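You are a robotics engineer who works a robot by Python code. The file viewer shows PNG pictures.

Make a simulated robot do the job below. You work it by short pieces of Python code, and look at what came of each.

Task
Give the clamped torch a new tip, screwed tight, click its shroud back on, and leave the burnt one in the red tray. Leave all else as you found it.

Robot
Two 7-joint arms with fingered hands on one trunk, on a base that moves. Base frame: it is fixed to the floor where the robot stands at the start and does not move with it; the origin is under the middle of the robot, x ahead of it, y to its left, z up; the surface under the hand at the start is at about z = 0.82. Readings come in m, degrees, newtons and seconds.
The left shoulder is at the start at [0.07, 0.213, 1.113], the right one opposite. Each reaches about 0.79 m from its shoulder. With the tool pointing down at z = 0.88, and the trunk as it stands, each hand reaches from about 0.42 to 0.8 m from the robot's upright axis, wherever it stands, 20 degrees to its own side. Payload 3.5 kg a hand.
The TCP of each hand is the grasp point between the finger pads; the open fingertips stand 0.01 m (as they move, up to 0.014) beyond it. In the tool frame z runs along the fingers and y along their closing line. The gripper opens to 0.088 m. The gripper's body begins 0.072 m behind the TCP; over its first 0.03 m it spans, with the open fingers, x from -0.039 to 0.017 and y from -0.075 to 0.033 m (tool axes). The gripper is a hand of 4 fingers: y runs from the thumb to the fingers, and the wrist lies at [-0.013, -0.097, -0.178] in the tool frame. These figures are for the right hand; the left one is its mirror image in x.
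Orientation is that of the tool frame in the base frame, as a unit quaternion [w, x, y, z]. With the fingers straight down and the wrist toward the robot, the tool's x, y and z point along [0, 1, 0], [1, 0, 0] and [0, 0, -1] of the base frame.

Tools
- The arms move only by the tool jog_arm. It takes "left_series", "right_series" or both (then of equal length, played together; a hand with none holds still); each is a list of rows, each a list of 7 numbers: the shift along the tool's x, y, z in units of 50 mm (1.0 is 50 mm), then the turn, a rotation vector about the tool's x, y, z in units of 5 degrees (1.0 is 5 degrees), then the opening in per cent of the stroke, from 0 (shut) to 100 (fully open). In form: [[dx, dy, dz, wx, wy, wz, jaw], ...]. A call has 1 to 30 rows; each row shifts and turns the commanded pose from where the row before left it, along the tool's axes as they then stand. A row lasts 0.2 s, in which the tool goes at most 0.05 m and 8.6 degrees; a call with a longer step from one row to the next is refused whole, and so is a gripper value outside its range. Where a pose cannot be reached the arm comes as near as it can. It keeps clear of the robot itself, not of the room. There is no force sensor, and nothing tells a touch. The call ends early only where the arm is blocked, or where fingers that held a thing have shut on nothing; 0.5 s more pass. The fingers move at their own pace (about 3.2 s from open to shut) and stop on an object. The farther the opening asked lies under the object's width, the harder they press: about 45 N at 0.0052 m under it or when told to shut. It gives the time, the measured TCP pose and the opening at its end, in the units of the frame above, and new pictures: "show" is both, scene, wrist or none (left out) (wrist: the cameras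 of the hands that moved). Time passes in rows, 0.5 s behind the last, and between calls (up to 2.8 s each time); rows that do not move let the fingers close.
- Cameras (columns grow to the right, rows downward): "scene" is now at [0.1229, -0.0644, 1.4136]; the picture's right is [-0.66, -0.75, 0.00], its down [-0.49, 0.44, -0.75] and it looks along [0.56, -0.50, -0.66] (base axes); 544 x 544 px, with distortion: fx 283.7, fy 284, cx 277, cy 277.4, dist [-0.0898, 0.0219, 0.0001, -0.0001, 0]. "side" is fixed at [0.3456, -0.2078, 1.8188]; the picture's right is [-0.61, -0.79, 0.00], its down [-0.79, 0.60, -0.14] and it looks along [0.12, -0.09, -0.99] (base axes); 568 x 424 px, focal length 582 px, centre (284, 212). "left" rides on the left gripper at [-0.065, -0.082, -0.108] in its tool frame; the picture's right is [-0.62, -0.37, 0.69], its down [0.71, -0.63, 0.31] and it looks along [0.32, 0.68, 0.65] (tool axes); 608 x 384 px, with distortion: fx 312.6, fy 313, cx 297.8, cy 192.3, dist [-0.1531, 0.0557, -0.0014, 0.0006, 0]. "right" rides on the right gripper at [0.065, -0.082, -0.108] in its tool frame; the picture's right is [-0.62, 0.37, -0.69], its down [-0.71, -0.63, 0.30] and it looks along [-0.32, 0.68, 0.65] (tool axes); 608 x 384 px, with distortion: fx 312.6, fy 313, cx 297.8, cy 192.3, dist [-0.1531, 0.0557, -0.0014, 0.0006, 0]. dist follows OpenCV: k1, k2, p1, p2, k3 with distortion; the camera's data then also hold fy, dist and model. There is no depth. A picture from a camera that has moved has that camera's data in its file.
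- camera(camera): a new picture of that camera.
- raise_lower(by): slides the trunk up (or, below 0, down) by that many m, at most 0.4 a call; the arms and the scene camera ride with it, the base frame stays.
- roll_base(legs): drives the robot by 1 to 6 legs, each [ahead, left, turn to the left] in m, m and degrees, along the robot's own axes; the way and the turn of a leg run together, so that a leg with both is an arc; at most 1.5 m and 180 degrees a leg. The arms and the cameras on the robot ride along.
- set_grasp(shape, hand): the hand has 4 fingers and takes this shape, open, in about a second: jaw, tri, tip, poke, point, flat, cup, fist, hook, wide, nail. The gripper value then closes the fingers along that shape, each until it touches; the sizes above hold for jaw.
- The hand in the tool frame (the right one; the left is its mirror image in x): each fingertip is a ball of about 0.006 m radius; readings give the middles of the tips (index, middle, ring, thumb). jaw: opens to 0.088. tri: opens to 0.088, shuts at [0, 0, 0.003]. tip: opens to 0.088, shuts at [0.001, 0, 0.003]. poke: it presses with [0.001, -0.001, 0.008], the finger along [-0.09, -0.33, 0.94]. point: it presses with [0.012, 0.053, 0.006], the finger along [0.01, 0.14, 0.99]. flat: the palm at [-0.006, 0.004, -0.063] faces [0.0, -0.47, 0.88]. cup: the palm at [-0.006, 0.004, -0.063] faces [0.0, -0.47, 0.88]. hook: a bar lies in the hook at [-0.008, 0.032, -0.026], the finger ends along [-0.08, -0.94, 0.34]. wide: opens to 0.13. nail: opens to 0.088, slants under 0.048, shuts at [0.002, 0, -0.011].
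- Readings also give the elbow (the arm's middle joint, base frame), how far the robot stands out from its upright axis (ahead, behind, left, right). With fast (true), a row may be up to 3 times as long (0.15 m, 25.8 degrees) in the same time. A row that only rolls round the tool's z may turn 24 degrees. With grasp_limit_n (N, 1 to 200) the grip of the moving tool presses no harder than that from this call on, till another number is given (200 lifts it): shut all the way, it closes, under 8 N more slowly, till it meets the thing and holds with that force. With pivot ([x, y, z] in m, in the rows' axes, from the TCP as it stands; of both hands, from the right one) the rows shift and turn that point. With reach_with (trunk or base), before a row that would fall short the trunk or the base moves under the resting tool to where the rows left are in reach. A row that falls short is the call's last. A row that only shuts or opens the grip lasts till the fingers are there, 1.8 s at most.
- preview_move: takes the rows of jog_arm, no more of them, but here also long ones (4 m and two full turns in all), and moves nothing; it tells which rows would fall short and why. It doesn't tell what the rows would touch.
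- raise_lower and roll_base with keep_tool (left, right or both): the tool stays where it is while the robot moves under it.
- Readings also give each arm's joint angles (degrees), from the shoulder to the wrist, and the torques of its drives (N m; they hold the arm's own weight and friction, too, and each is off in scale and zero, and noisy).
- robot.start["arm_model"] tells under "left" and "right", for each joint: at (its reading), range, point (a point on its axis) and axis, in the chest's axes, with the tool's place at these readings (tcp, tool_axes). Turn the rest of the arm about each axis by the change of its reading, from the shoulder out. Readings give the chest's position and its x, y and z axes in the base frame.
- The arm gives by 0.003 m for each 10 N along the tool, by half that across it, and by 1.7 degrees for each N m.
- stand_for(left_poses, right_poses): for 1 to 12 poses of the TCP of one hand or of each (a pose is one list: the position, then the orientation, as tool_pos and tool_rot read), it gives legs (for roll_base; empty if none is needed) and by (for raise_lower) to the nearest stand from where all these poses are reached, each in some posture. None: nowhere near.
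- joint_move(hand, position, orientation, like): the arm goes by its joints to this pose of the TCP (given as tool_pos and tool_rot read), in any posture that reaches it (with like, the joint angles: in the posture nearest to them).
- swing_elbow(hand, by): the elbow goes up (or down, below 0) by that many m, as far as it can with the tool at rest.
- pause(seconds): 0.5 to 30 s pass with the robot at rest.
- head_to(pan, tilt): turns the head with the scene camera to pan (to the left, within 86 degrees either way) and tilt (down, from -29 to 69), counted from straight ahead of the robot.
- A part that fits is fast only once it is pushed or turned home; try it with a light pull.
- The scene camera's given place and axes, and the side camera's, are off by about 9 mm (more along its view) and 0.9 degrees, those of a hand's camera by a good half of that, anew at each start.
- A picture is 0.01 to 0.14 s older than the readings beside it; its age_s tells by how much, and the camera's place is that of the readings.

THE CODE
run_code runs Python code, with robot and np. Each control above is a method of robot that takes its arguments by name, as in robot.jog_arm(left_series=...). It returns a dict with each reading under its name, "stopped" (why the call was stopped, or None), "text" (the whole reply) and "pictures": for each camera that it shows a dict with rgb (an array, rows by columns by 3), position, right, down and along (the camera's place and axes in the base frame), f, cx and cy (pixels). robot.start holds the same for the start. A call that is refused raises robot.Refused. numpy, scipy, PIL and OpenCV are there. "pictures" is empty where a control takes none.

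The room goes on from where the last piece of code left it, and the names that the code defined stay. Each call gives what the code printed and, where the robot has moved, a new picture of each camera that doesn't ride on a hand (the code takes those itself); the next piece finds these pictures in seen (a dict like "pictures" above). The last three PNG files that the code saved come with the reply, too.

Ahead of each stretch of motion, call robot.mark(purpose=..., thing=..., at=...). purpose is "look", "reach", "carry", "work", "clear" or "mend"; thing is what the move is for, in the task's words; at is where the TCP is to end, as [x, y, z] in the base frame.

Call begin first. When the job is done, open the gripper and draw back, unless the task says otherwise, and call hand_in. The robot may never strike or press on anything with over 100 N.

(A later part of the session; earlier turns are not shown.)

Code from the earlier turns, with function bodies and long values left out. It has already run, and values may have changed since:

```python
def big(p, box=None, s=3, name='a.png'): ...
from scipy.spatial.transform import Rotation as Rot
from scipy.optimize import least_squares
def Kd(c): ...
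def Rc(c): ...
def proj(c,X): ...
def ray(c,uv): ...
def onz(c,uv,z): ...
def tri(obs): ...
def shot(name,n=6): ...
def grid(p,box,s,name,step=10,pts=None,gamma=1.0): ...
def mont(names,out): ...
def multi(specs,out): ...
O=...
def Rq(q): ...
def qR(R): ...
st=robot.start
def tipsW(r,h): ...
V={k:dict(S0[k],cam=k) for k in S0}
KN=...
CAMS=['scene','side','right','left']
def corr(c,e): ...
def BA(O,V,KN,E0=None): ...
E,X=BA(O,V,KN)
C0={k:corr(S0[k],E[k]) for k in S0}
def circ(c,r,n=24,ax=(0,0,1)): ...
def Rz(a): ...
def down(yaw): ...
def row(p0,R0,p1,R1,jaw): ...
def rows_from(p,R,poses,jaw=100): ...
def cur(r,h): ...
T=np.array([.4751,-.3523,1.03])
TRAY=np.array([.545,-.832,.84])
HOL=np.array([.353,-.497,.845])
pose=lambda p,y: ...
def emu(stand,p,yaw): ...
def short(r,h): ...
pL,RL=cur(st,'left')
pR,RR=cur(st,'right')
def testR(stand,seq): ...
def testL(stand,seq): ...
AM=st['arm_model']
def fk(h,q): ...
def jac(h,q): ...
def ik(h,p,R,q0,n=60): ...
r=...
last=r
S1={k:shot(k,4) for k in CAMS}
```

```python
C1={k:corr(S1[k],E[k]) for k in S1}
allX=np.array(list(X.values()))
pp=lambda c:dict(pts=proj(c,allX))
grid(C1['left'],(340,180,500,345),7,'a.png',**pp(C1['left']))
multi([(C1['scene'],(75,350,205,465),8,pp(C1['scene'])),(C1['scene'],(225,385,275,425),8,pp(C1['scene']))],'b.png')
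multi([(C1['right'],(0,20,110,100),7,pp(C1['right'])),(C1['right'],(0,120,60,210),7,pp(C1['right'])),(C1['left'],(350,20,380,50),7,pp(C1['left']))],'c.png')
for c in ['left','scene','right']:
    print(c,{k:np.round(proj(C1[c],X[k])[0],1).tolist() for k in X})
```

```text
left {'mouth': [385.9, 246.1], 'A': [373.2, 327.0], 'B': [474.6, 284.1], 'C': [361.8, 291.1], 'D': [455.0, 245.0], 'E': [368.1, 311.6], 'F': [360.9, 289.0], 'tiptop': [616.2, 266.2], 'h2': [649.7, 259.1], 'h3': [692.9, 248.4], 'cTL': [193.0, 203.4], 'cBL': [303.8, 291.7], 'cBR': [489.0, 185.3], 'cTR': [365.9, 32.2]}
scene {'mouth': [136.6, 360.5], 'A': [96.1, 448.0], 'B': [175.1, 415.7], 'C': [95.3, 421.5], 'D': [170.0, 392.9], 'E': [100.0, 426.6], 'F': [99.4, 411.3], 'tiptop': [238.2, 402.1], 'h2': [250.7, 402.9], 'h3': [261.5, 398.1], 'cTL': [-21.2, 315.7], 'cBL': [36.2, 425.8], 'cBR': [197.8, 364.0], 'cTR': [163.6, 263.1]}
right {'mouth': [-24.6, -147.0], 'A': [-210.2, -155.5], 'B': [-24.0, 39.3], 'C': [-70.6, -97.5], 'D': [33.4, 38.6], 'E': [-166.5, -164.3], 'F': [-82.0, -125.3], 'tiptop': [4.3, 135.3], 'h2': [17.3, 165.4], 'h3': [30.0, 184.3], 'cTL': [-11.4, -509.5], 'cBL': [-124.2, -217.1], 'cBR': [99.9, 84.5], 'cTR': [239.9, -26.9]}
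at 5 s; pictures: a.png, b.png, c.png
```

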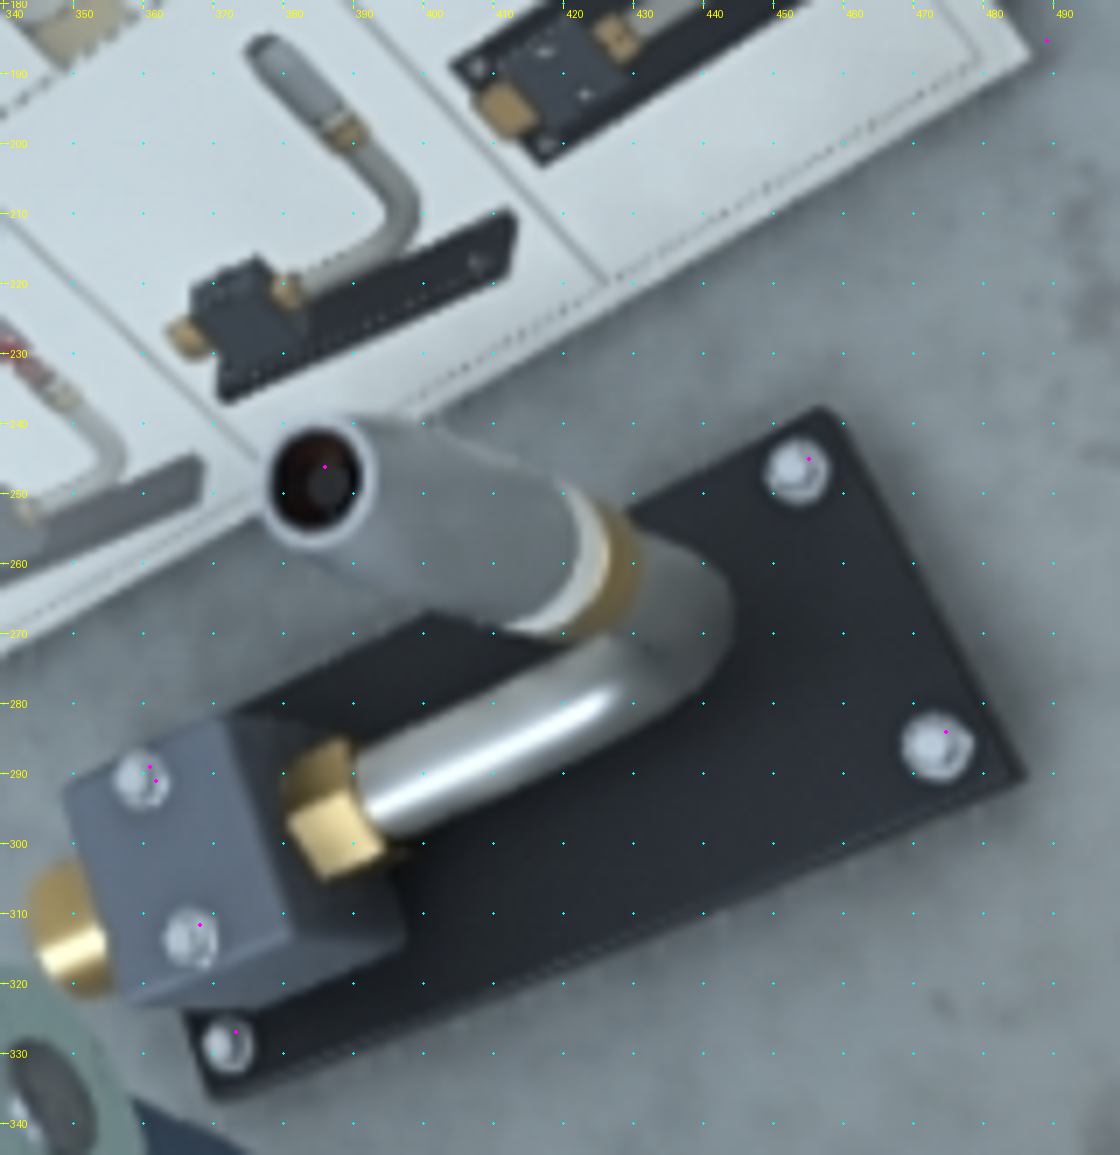

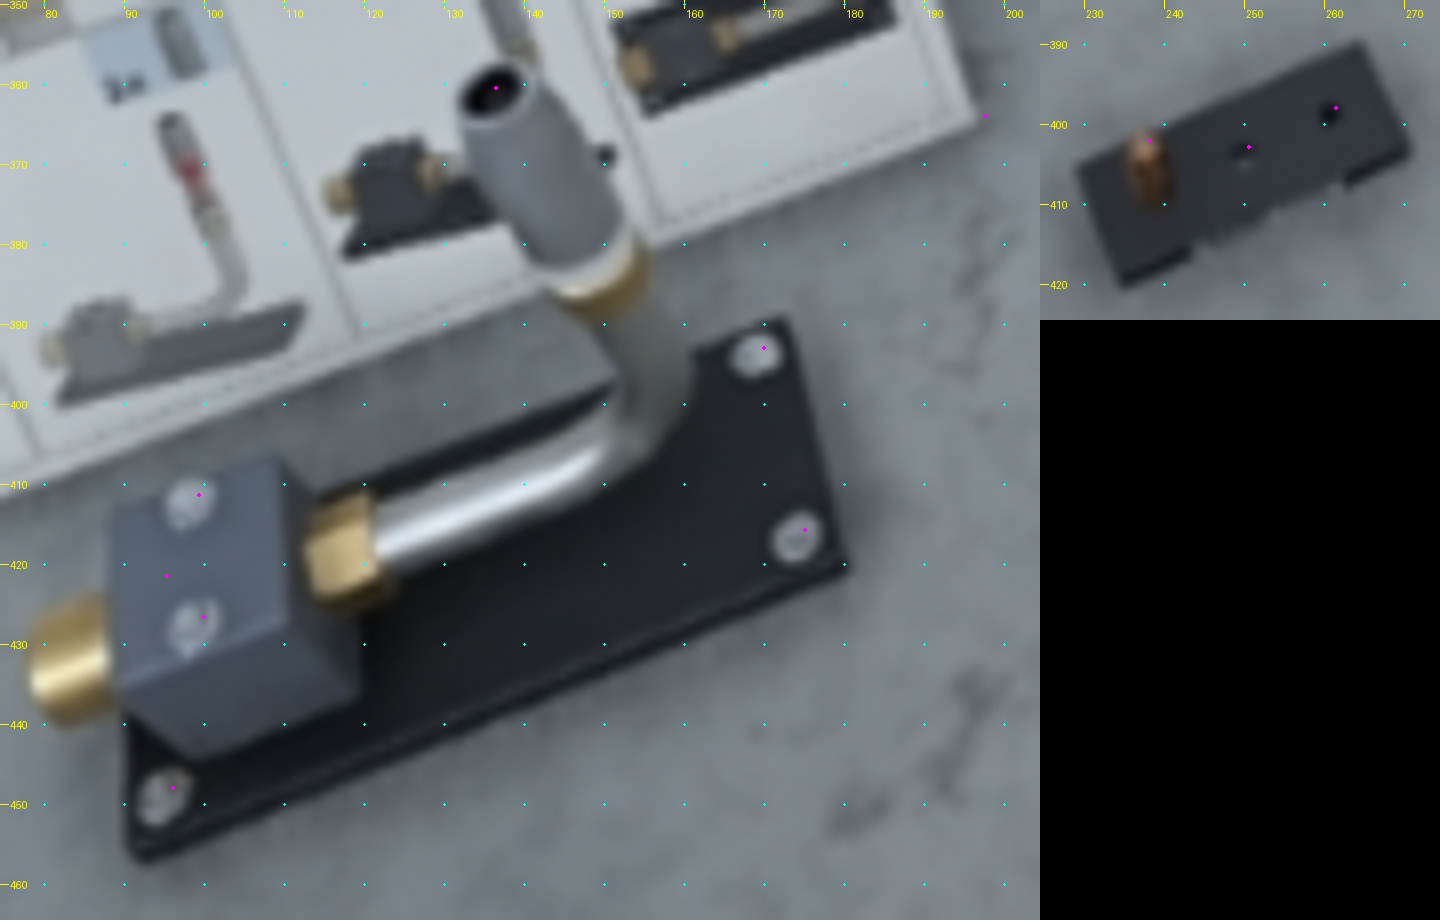

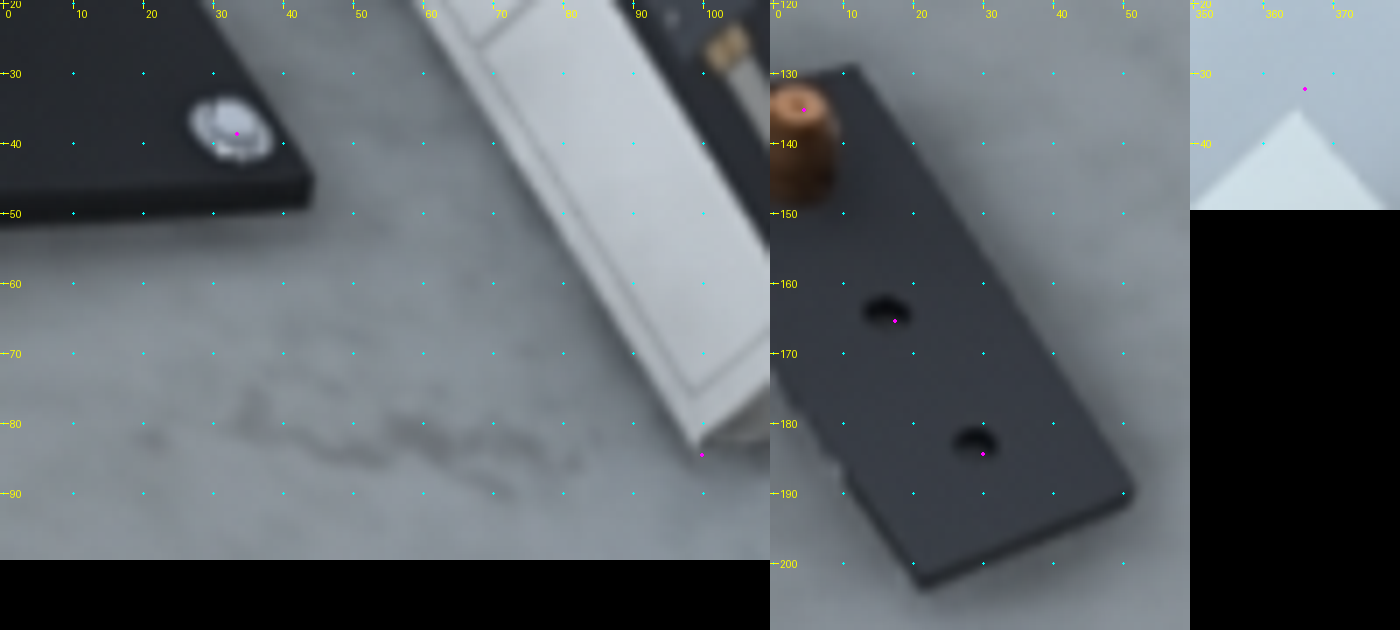

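```python
def add(vn,c,cam,d):
    V[vn]=dict(c,cam=cam)
    for k,uv in d.items(): O.setdefault(k,{})[vn]=uv
add('left1',S1['left'],'left',{'mouth':(384.6,248.1),'A':(372,328.6),'B':(473.3,286.3),'D':(453.3,246.9),'E':(366.8,313.5),'F':(359.8,291),'cBR':(487,187.7),'cTR':(364.9,35)})
add('scene1',S1['scene'],'scene',{'mouth':(135.7,361.1),'A':(95,449.1),'B':(174,416.6),'D':(169,393.8),'E':(98.7,427.8),'F':(98.3,412.4),'cBR':(196.8,364.8),'tiptop':(237.4,402.7),'h2':(249.9,403.8),'h3':(260.6,398.9)})
add('right1',S1['right'],'right',{'D':(32.6,37.9),'cBR':(98.9,83.5),'tiptop':(3.4,134.6),'h2':(16.2,164.3),'h3':(28.9,183.1)})
E,X=BA(O,V,KN)
pL,RL=cur(last,'left')
m=X['mouth']
for y in (-20,-40,-60):
    print(y,robot.preview_move(left_series=rows_from(pL,RL,[(m+[0,0,.03],down(y)),(m+[0,0,-.04],down(y)),(m+[0,0,.06],down(y)),(m+[-.02,.3,.04],down(y))]))['text'])
    print(np.round(ik('left',m-[0,0,.035]-np.array(last['chest position']),down(y),last['left_joint angles'],150)[0]))
```

```text
rms 0.4911217716864266 2.188760193082671
scene [ 2.2  0.  -4.3] [-0.26  0.13  0.38]
side [-3.3  3.   3.9] [ 0.69  0.2  -0.02]
right [ 2.1  1.8 -2.8] [ 0.02 -0.14 -0.56]
left [-1.8  0.8 10.8] [-0.28 -0.27 -0.62]
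mouth [ 0.4733 -0.3512  1.0466] [0.9 0.6 1.1]
A [ 0.4857 -0.1811  0.8342] [1.3 1.  1.1]
B [ 0.4367 -0.36    0.8342] [1.3 1.  1.2]
C [ 0.5498 -0.1989  0.8342] [1.4 1.1 1.2]
D [ 0.5001 -0.3776  0.8341] [1.4 1.  1.1]
E [ 0.4909 -0.2167  0.8921] [1.2 0.9 1.1]
F [ 0.5274 -0.2267  0.8921] [1.2 0.9 1.1]
tiptop [ 0.3519 -0.4946  0.8627] [1.2 1.  1.2]
h2 [ 0.3437 -0.5235  0.8305] [1.3 1.  1.1]
h3 [ 0.3358 -0.5524  0.8305] [1.3 1.  1.1]
cTL [ 0.7883 -0.1115  1.0839] [1.8 0.9 1.6]
cBL [ 0.6425 -0.0729  0.823 ] [1.6 1.1 1.4]
cBR [ 0.5363 -0.4792  0.823 ] [1.4 1.1 1.4]
cTR [ 0.681  -0.5156  1.084 ] [2.2 1.  1.6]
-20 every row is in reach
left fingertips at the last pose, as now bent (base frame): [[0.496, -0.071, 1.085], [0.502, -0.058, 1.084], [0.507, -0.045, 1.087], [0.405, -0.032, 1.086]]
[113.   3.  62.  91.  50.  12. -20.]
-40 every row is in reach
left fingertips at the last pose, as now bent (base frame): [[0.486, -0.084, 1.085], [0.496, -0.074, 1.084], [0.505, -0.064, 1.087], [0.414, -0.017, 1.086]]
[112.   9.  61.  92.  38.   5. -45.]
-60 every row is in reach
left fingertips at the last pose, as now bent (base frame): [[0.472, -0.094, 1.085], [0.485, -0.088, 1.084], [0.497, -0.081, 1.087], [0.427, -0.006, 1.086]]
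[112.  10.  56.  87.  25. -10. -63.]
at 5 s; pictures: scene, side
```

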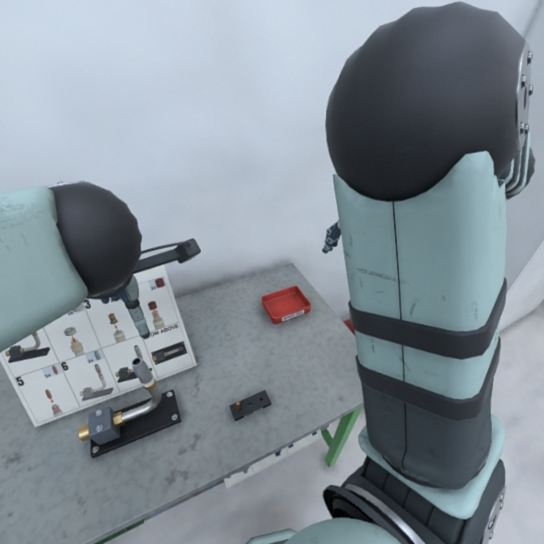

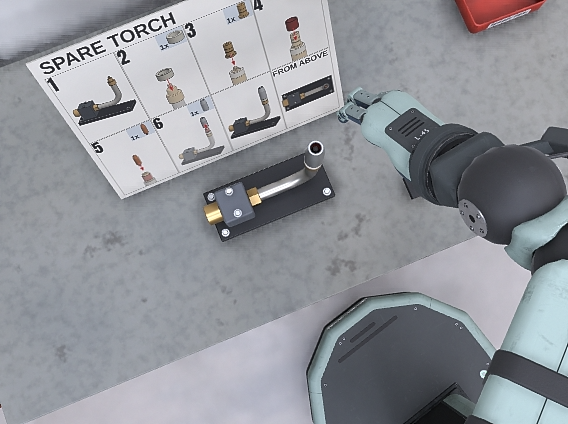

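```python
from scipy.spatial.transform import Slerp
from scipy.interpolate import PchipInterpolator
CMD={h:list(cur(last,h))+[100.] for h in ('left','right')}
LOG=[]
def yaw_of(R): return np.degrees(np.arctan2(R[1,1],R[0,1]))
def rep(r,hs=('left','right')):
    global last
    last=r; LOG.append({k:v for k,v in r.items() if k!='pictures'})
    print('t',r['t'],'stopped',r['stopped'],'chest',r['chest position'][2])
    for h in hs:
        p,R=cur(r,h)
        print(h,p,'err',np.round((p-CMD[h][0])*1000,1),'rot err',np.round(np.degrees(Rot.from_matrix(R@CMD[h][1].T).as_rotvec()),2),'yaw',round(yaw_of(R),1),'open',r[h+'_opening'])
        print('  tips',r[h+'_fingertips']);print('  q',r[h+'_joint angles'],'tau',r[h+'_joint torques'])
def path(h,wps,v=.04,w=8.,ease=True,nmin=1):
    p,R,j=CMD[h]; P=[np.array(p)]+[np.array(x[0],float) for x in wps]; Rs=[R]+[x[1] for x in wps]; J=[j]+[x[2] for x in wps]
    d=[max(np.linalg.norm(P[i+1]-P[i])/v,np.degrees(Rot.from_matrix(Rs[i].T@Rs[i+1]).magnitude())/w,1e-3) for i in range(len(wps))]
    s=np.r_[0,np.cumsum(d)]
    fp=PchipInterpolator(s,np.array(P)); fr=Slerp(s,Rot.from_matrix(np.array(Rs)))
    n=max(int(np.ceil(s[-1])),nmin)
    while True:
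        wt=np.ones(n)
        if ease and n>=4: wt[0]=.55;wt[-1]=.45
        u=np.minimum(np.cumsum(wt)/wt.sum()*s[-1],s[-1])
        out=[(fp(x),fr(x).as_matrix(),float(np.interp(x,s,J))) for x in u]
        rr=np.array(rows_from(p,R,out))
        if np.linalg.norm(rr[:,:3],axis=1).max()<=min(1,v/.05*1.25) and np.linalg.norm(rr[:,3:6],axis=1).max()*5<=max(8.55,w): return out
        n+=1
def play(**kw):
    ser={h:list(kw.pop(h)) for h in ('left','right') if h in kw}
    n=max(len(s) for s in ser.values())
    for h in ser: ser[h]+= [ser[h][-1]]*(n-len(ser[h]))
    for a in range(0,n,30):
        args={h+'_series':rows_from(CMD[h][0],CMD[h][1],ser[h][a:a+30]) for h in ser}
        r=robot.jog_arm(**args,**kw)
        for h in ser: CMD[h]=list(ser[h][a:a+30][-1])
        if r['stopped']: print('STOPPED',r['text']); break
    rep(r,tuple(ser))
    extra=[k for k in r if k not in st]
    if extra: print({k:r[k] for k in extra})
    return r
def prev(**kw):
    n=max(len(s) for s in kw.values())
    return robot.preview_move(**{h+'_series':rows_from(CMD[h][0],CMD[h][1],(list(s)+[s[-1]]*n)[:n]) for h,s in kw.items()})['text']
m=X['mouth'].copy()
robot.mark(purpose="reach",thing="shroud",at=[float(m[0]),float(m[1]),float(m[2]-.03)])
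r=robot.set_grasp(shape='tri',hand='left'); rep(r,('left',))
YL=-20
tp=np.array(r['left_fingertips']); xo=(tp[0,0]+tp[1,0])/2*.6
tgt=m+[0,0,.025]-down(YL)@[xo,0,0]
r=play(left=path('left',[(tgt+[-.005,-.002,.04],down(YL),70),(tgt,down(YL),56)],v=.035))
S2={k:shot(k,4) for k in ['left','scene']}; R2=r
c=corr(S2['left'],E['left'])
grid(c,(200,150,460,384),5,'a.png',pts=proj(c,np.vstack([allX,circ(m,.0098),tipsW(r,'left')])))
```

```text
t 6.2 stopped None chest 1.232
left [ 0.3994 -0.3816  1.2358] err [-1.2  0.3 -1.4] rot err [0. 0. 0.] yaw -0.2 open 0.0863
  tips [[-0.0064, 0.0496, 0.0011], [0.0071, 0.0504, 0.0034], [0.0205, -0.0056, -0.0439], [0.0001, -0.0496, 0.0004]]
  q [153.6, -9.6, 64.3, 87.3, 60.7, -27.6, 8.1] tau [9.53, 6.53, 1.92, -4.89, 0.0, 0.5, 0.04]
t 8.5 stopped None chest 1.2319
left [ 0.4725 -0.3489  1.0714] err [-0.8  2.5 -0.2] rot err [ 0.07 -0.09 -0.11] yaw -20.1 open 0.0459
  tips [[-0.0069, 0.0308, 0.0036], [0.007, 0.0282, 0.0033], [0.0207, -0.0057, -0.047], [-0.0001, -0.0271, 0.002]]
  q [131.6, -2.0, 49.6, 95.2, 37.4, -1.4, -9.7] tau [13.55, 3.45, 3.46, -4.01, -0.29, 0.44, 0.03]
{"left joints allow a turn about the tool's z of": [120.0, -40.0]}
at 9 s; pictures: scene, side, a.png
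```

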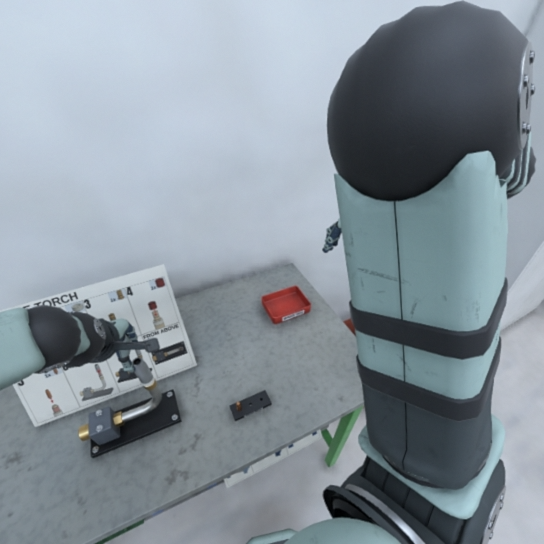

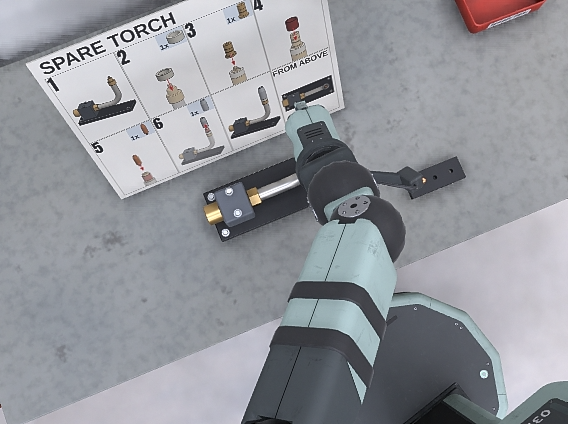

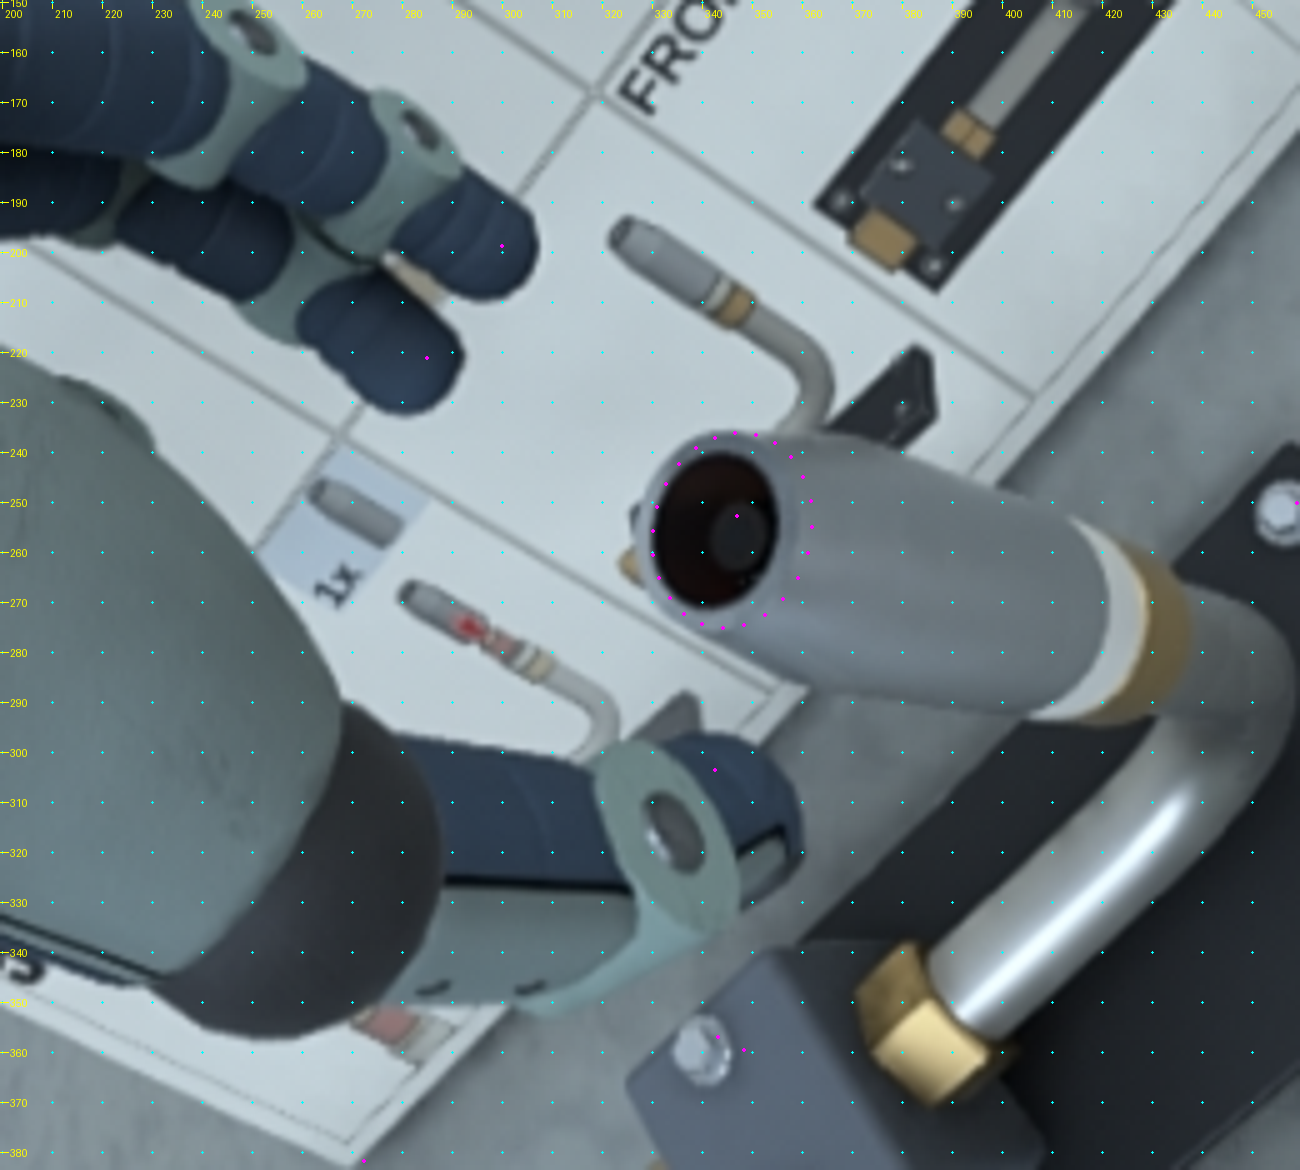

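```python
def projf(c,Xs):
    Xc=(np.atleast_2d(Xs)-c['position'])@np.array([c['right'],c['down'],c['along']]).T
    x=Xc[:,0]/Xc[:,2];y=Xc[:,1]/Xc[:,2];k1,k2,p1,p2,k3=c.get('dist',np.zeros(5));r2=x*x+y*y;g=1+k1*r2+k2*r2*r2
    return np.c_[(x*g+2*p1*x*y+p2*(r2+2*x*x))*c['f']+c['cx'],(y*g+p1*(r2+2*y*y)+2*p2*x*y)*c.get('fy',c['f'])+c['cy']]
LEVEL=[('A','B'),('A','C'),('A','D'),('E','F'),('h2','h3'),('cBL','cBR'),('cTL','cTR')]; COAX=[]
def BA2(show=('mouth','tiptop','h2')):
    global E,X,CV,DV
    names=list(O); vs=list(V); nv=len(vs)
    X0=np.array([X[k] if k in X else tri([(corr(V[c],E[V[c]['cam']]),np.array(uv)) for c,uv in O[k].items()])[0] for k in names])
    ob={v:([i for i,k in enumerate(names) if v in O[k]],np.array([O[k][v] for k in names if v in O[k]])) for v in vs}
    def cams(p):
        Ee={c:p[6*i:6*i+6] for i,c in enumerate(CAMS)}; Cm={};C={}
        for i,v in enumerate(vs):
            c=corr(V[v],Ee[V[v]['cam']]); Cm[v]=c; d=p[24+6*i:30+6*i]
            c2=corr(c,np.r_[0,0,0,d[3:]]); c2['position']=c2['position']+d[:3]; C[v]=c2
        return Ee,Cm,C
    def res(p):
        Ee,Cm,C=cams(p); Xx=p[24+6*nv:].reshape(-1,3); r=[]
        for c in CAMS: r.append(Ee[c]/np.array([.006,.006,.012,.01,.01,.01])/(1 if c in('scene','side') else .6))
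        r.append((p[24:24+6*nv].reshape(-1,6)/np.array([.0007]*3+[.0012]*3)).ravel())
        for v in vs:
            if ob[v][0]: r.append(((projf(C[v],Xx[ob[v][0]])-ob[v][1])/.35).ravel())
        for v,x,uv,s in KN: r.append((projf(Cm[v] if V[v]['cam'] in('left','right') else C[v],x)[0]-uv)/s)
        Z=dict(zip(names,Xx))
        r.append([(Z[a][2]-Z[b][2])/.0003 for a,b in LEVEL])
        for a,b in COAX: r.append((Z[a][:2]-Z[b][:2])/.0001)
        return np.concatenate(r)
    s=least_squares(res,np.r_[np.concatenate([E[c] for c in CAMS]),np.zeros(6*nv),X0.ravel()],x_scale=.01,max_nfev=8)
    E,Cm,CV=cams(s.x); X=dict(zip(names,s.x[24+6*nv:].reshape(-1,3))); DV={v:s.x[24+6*i:30+6*i] for i,v in enumerate(vs)}
    sd=np.sqrt(np.diag(np.linalg.inv(s.jac.T@s.jac)))
    print('rms',np.sqrt(np.mean(s.fun**2)),np.abs(s.fun).max())
    for i,c in enumerate(CAMS): print(c,np.round(E[c][:3]*1000,1),np.round(np.degrees(E[c][3:]),2),'sd',np.round(sd[6*i:6*i+3]*1000,1))
    for v in vs[-5:]: print(' view',v,np.round(DV[v][:3]*1000,1),np.round(np.degrees(DV[v][3:]),2))
    for k,d in zip(names,sd[24+6*nv:].reshape(-1,3)):
        if k in show: print(k,np.round(X[k],4),np.round(d*1000,1))
print({k:np.round(proj(c,X[k])[0],1).tolist() for k in X})
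multi([(c,(440,235,500,335),6,pp(c)),(c,(455,110,505,160),6,pp(c)),(c,(200,0,280,60),6,pp(c))],'a.png')
big(c,None,2,'b.png')
```

```text
{'mouth': [345.4, 255.3], 'A': [378.8, 414.4], 'B': [510.3, 300.0], 'C': [347.3, 361.3], 'D': [458.6, 251.9], 'E': [362.0, 393.7], 'F': [341.8, 359.2], 'tiptop': [802.0, 190.2], 'h2': [862.7, 166.7], 'h3': [1005.8, 113.8], 'cTL': [82.3, 288.2], 'cBL': [270.9, 383.4], 'cBR': [473.5, 159.5], 'cTR': [248.9, -16.8]}
at 9 s; pictures: a.png, b.png
```

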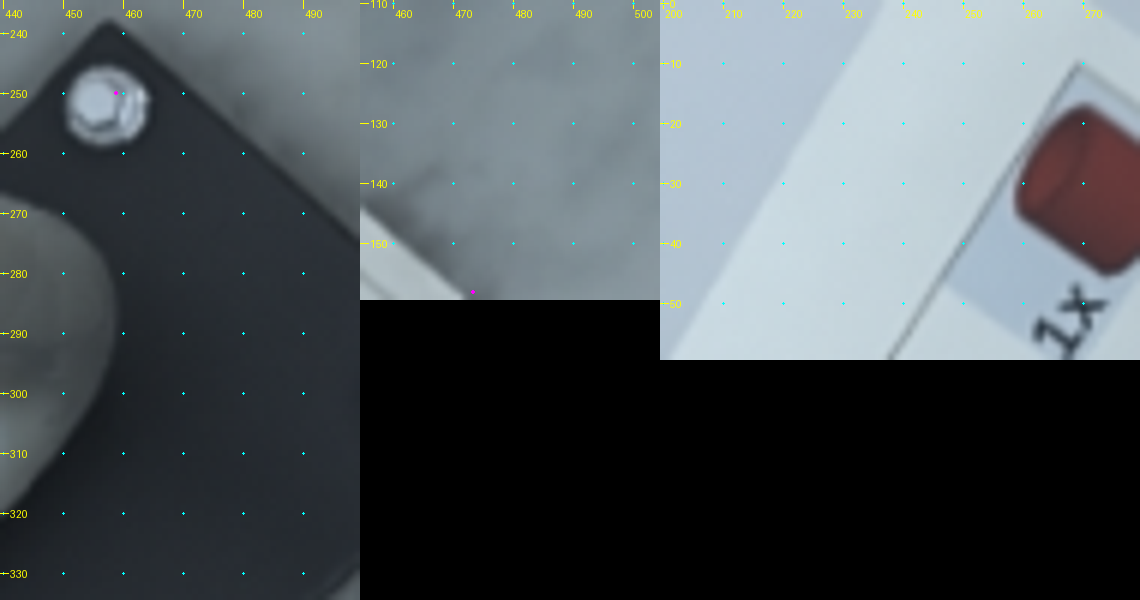

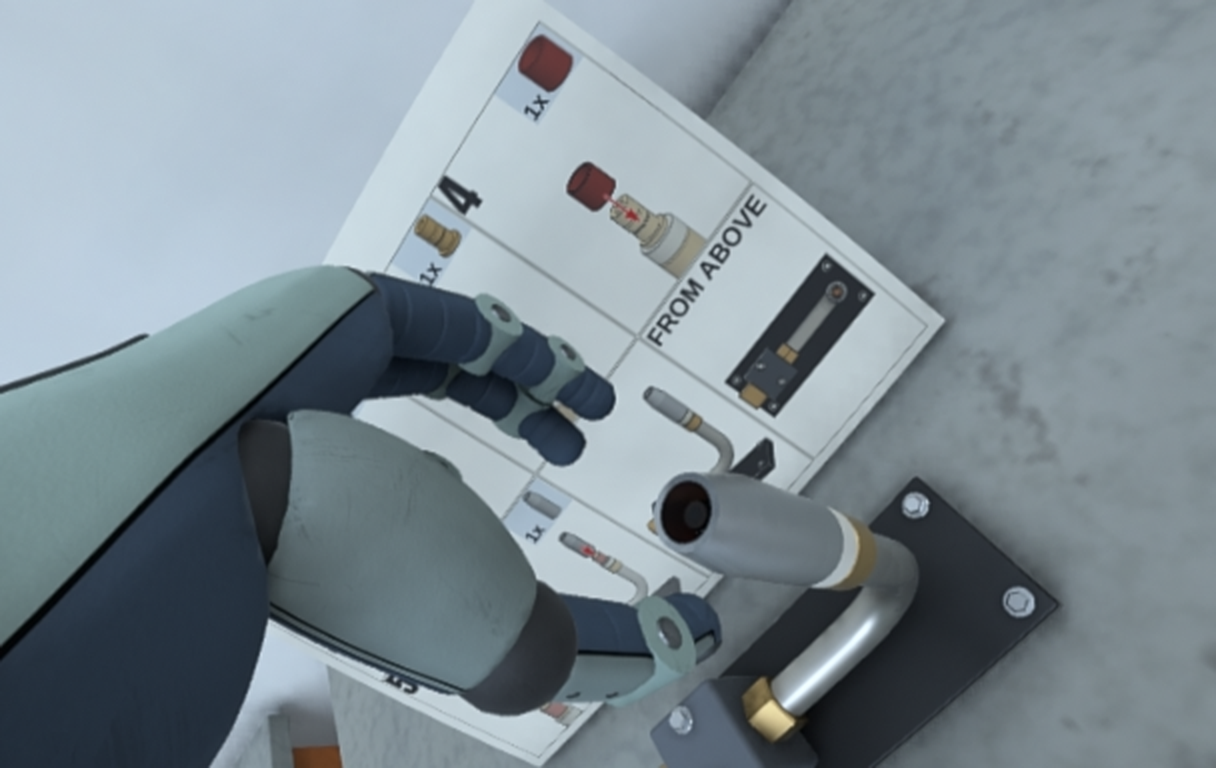

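```python
add('left2',S2['left'],'left',{'mouth':(342.7,255.7),'B':(509,300.6),'D':(457,252),'F':(340,359.3),'cBL':(269.7,383),'cBR':(472.3,160)})
tw=tipsW(R2,'left'); KN+=[('left2',tw[0],(296,198.5),1.5),('left2',tw[1],(280.7,221),1.5)]
BA2()
def toolpose(v,r,h):
    # vision-corrected tool pose
    cm=corr(V[v],E[V[v]['cam']]); c=CV[v]; dR=Rc(c).T@Rc(cm); p,R=cur(r,h)
    return c['position']+dR@(p-cm['position']), dR@R
p,R=toolpose('left2',R2,'left'); print(p,R.T@(X['mouth']-p),X['mouth']-p, CMD['left'][0])
```

```text
rms 0.46566052433820543 1.9774957021458401
scene [ 3.6  0.4 -4.1] [-0.3   0.27  0.36] sd [1.5 1.5 1. ]
side [-3.   3.4  3.2] [0.64 0.24 0.05] sd [2.1 2.2 1.6]
right [ 1.9  2.  -2.8] [-0.05 -0.2  -0.56] sd [0.6 0.6 1.1]
left [-0.8  0.5 10.5] [-0.2  -0.12 -0.5 ] sd [0.5 0.5 0.9]
 view left [-0.3  0.5  0.2] [ 0.02  0.02 -0.05]
 view left1 [ 0.2 -0.2  0.7] [-0.04  0.01  0.  ]
 view scene1 [-0.  -0.1 -0.1] [-0.   -0.01 -0.01]
 view right1 [0.1 0.2 0.1] [-0.02  0.01 -0.02]
 view left2 [ 0.  -0.4 -0.5] [-0.   -0.03  0.03]
mouth [ 0.4739 -0.3513  1.0461] [0.8 0.5 0.9]
tiptop [ 0.3524 -0.4944  0.863 ] [1.1 0.8 1.4]
h2 [ 0.3443 -0.5233  0.8307] [1.2 0.9 1.5]
[ 0.47245791 -0.3493526   1.07089573] [-0.00129813  0.00202051  0.02484339] [ 0.00148225 -0.00189763 -0.02484277] [ 0.47326969 -0.35143172  1.07161068]
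at 9 s; pictures: none, as the robot has not moved
```

```python
p0=CMD['left'][0]; g=p0+down(YL)@[-.0012,.0008,.055]
r=play(left=path('left',[(g,down(YL),44)],v=.02))
S3={k:shot(k,4) for k in ['left']}; R3=r
c=corr(S3['left'],E['left']); m=X['mouth'].copy()
allp=lambda:np.array(list(X.values()))
grid(c,(200,150,460,384),5,'a.png',pts=proj(c,np.vstack([allp(),circ(m,.0098),circ(m-[0,0,.066],.013),tipsW(r,'left')])))
p,R=cur(r,'left'); print(R.T@(m-p))
```

```text
t 9.8 stopped None chest 1.2336
left [ 0.4715 -0.3509  1.0166] err [-2.1  1.9 -0. ] rot err [ 0.07 -0.09 -0.11] yaw -20.1 open 0.0384
  tips [[-0.0067, 0.0251, 0.0033], [0.007, 0.0254, 0.0023], [0.0207, -0.0057, -0.047], [-0.0005, -0.0264, 0.0033]]
  q [124.3, -3.9, 47.5, 94.6, 36.0, 5.7, -9.9] tau [13.82, 3.54, 3.6, -3.38, -0.32, 0.49, 0.05]
{"left joints allow a turn about the tool's z of": [120.0, -40.0]}
[ 0.00055836  0.00244554 -0.0294493 ]
at 10 s; pictures: scene, side, a.png
```

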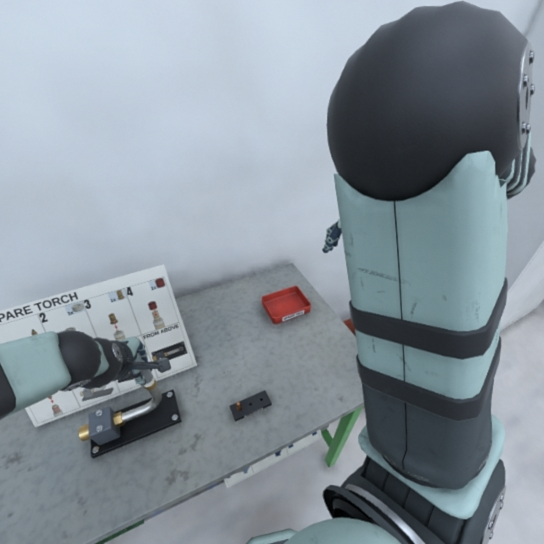

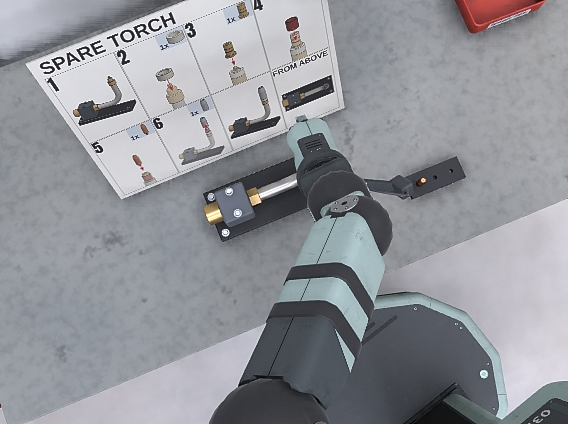

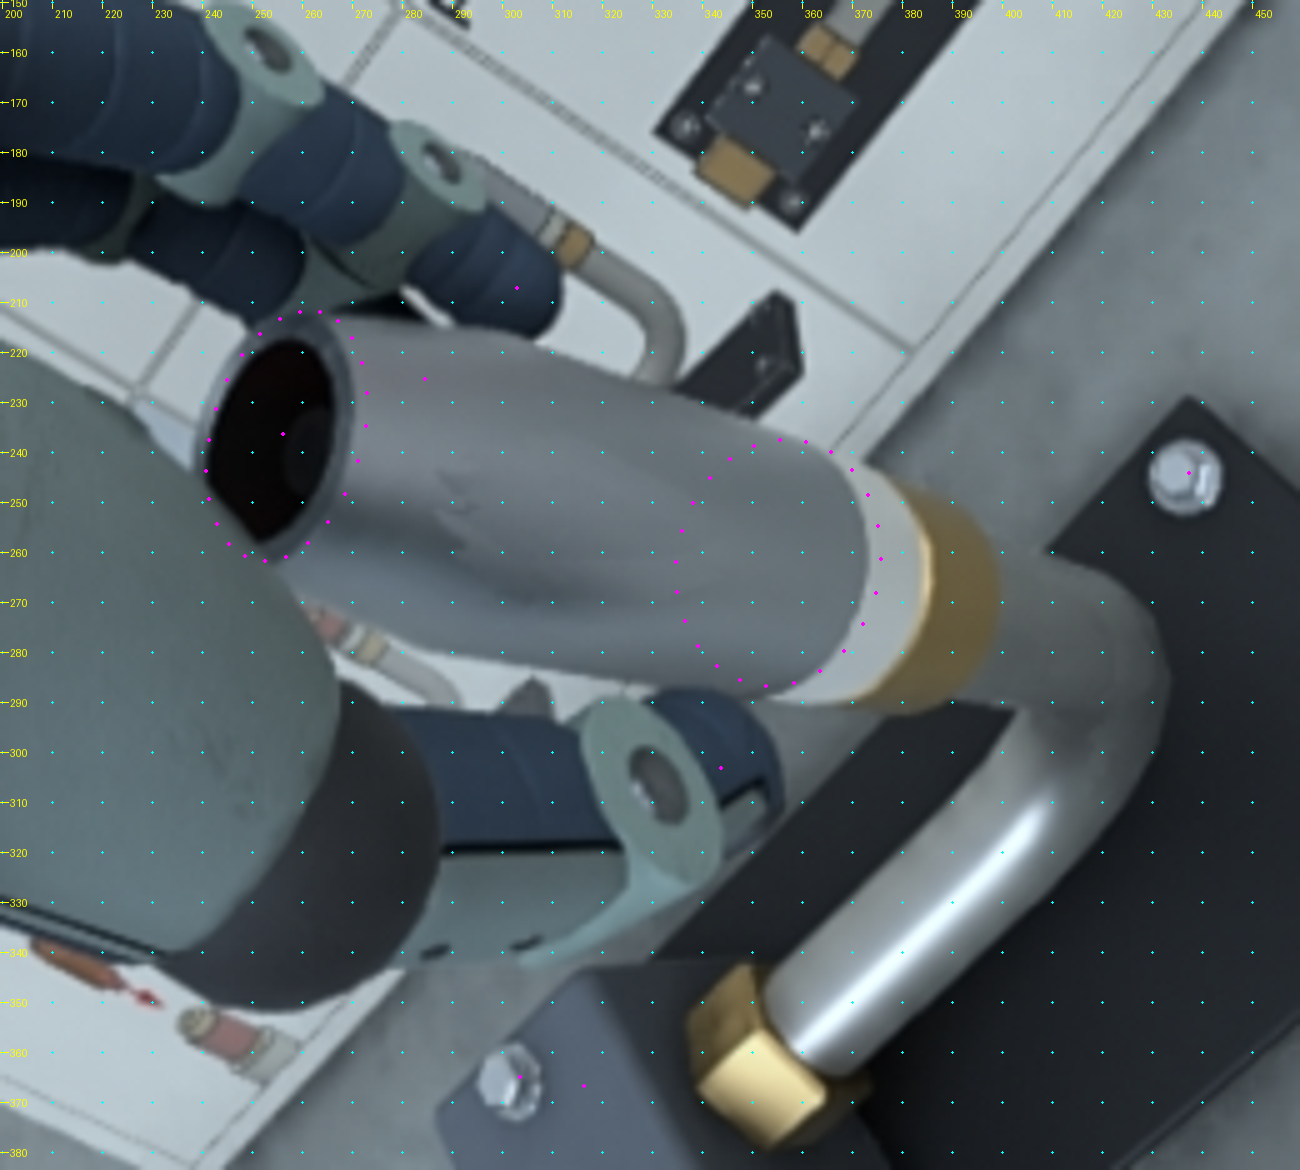

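```python
g=CMD['left'][0]+down(YL)@[0,.0008,0]
r=play(left=[(g,down(YL),36),(g,down(YL),0)],grasp_limit_n=35)
S4={k:shot(k,4) for k in ['left']}; R4=r; GL=g.copy()
c=corr(S4['left'],E['left'])
grid(c,(200,150,460,384),5,'a.png',pts=proj(c,np.vstack([allp(),circ(m,.0098),circ(m-[0,0,.066],.013),tipsW(r,'left')])))
p,R=cur(r,'left'); print(R.T@(m-p))
```

```text
t 11.9 stopped None chest 1.2335
left [ 0.4738 -0.3515  1.0171] err [-0.6  1.6  0.5] rot err [ 0.07 -0.09 -0.11] yaw -20.1 open 0.019
  tips [[-0.0083, 0.0156, 0.0029], [0.009, 0.0163, 0.0029], [0.0218, -0.0068, -0.0515], [0.0, -0.0157, 0.0026]]
  q [124.2, -3.9, 47.4, 94.3, 35.9, 5.5, -10.1] tau [14.73, 3.6, 3.57, -4.2, -0.25, 0.82, 0.02]
{"left joints allow a turn about the tool's z of": [120.0, -40.0]}
[ 3.30181414e-04  7.88948907e-05 -2.89523787e-02]
at 12 s; pictures: scene, side, a.png
```

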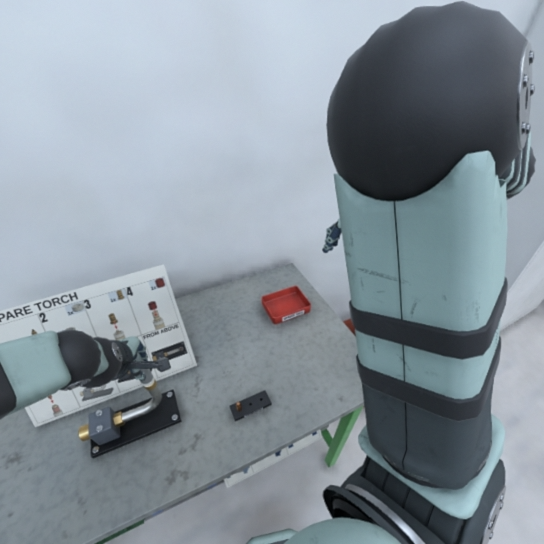

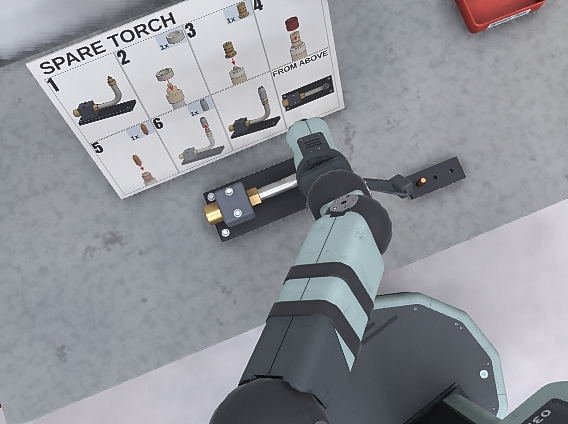

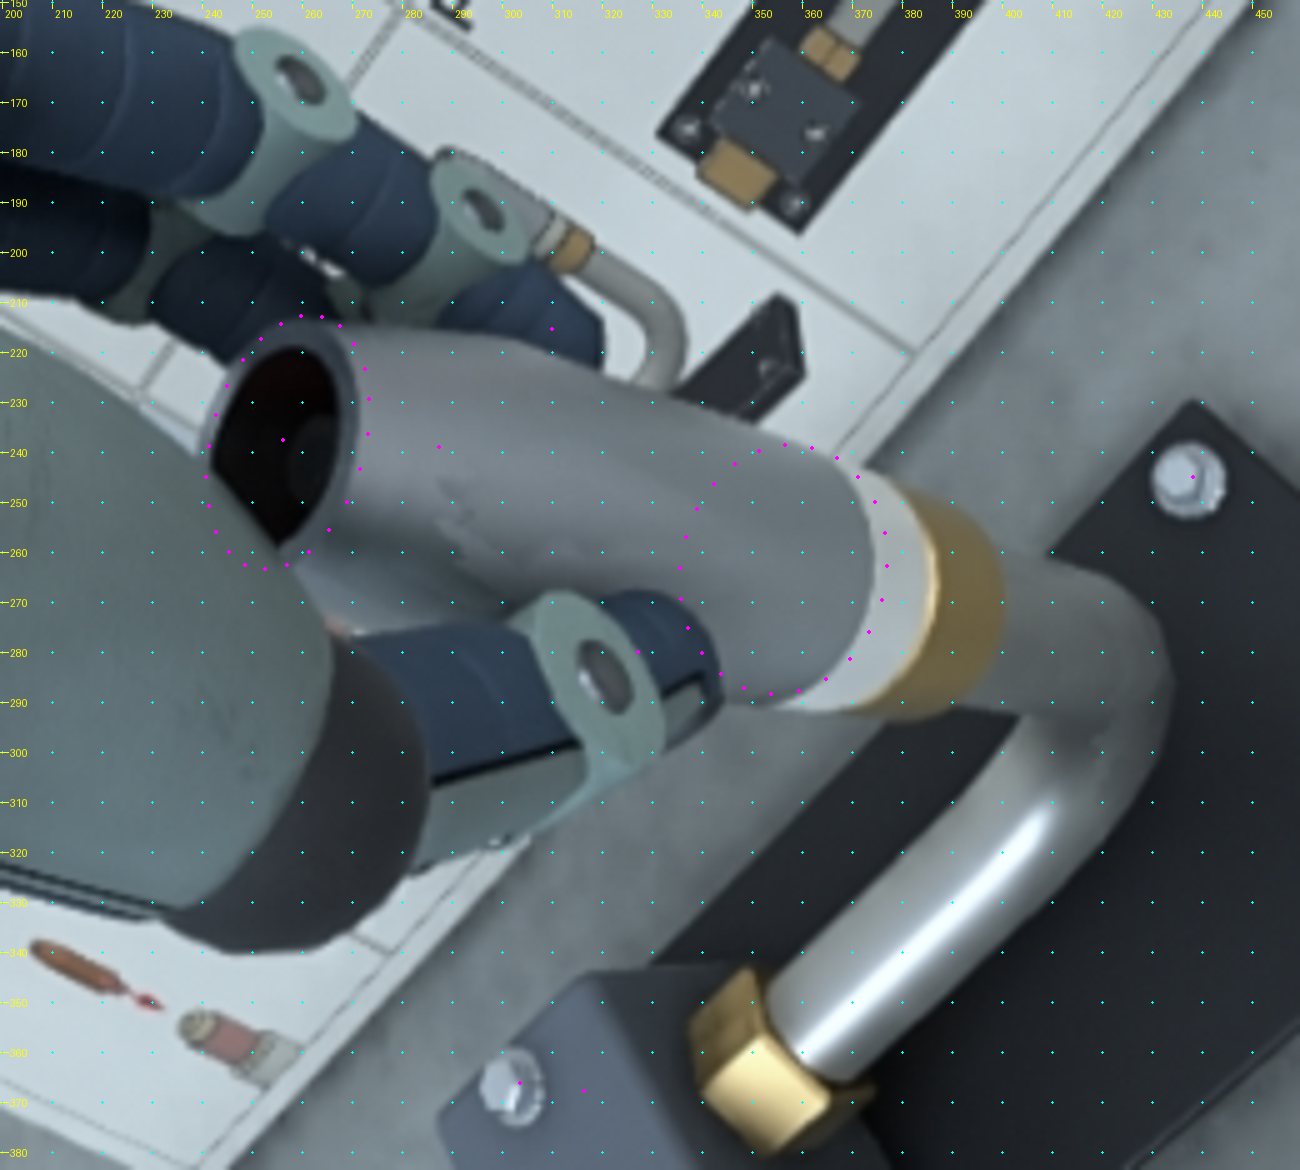

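```python
robot.mark(purpose="work",thing="shroud (pull it off the torch)",at=[float(v) for v in GL+[0,0,.085]])
r=play(left=[(GL+[0,0,z],down(YL),0) for z in (.002,.005,.008,.011,.014)])
S5={k:shot(k,3) for k in ['left']}; R5=r
c=corr(S5['left'],E['left'])
grid(c,(200,150,460,384),5,'a.png',pts=proj(c,np.vstack([allp(),circ(m,.0098),circ(m-[0,0,.066],.013),tipsW(r,'left')])))
```

```text
t 14.1 stopped None chest 1.2336
left [ 0.4743 -0.3518  1.0302] err [-0.1  1.3 -0.4] rot err [ 0.07 -0.09 -0.11] yaw -20.1 open 0.0187
  tips [[0.0, 0.0161, 0.0025], [0.0086, 0.0151, 0.0031], [0.0212, -0.0026, -0.0544], [-0.0038, -0.0147, 0.0017]]
  q [126.0, -3.4, 48.2, 94.7, 36.4, 4.0, -9.9] tau [13.84, 2.79, 3.58, -3.39, -0.2, 0.49, 0.02]
{"left joints allow a turn about the tool's z of": [120.0, -40.0]}
at 14 s; pictures: scene, side, a.png
```

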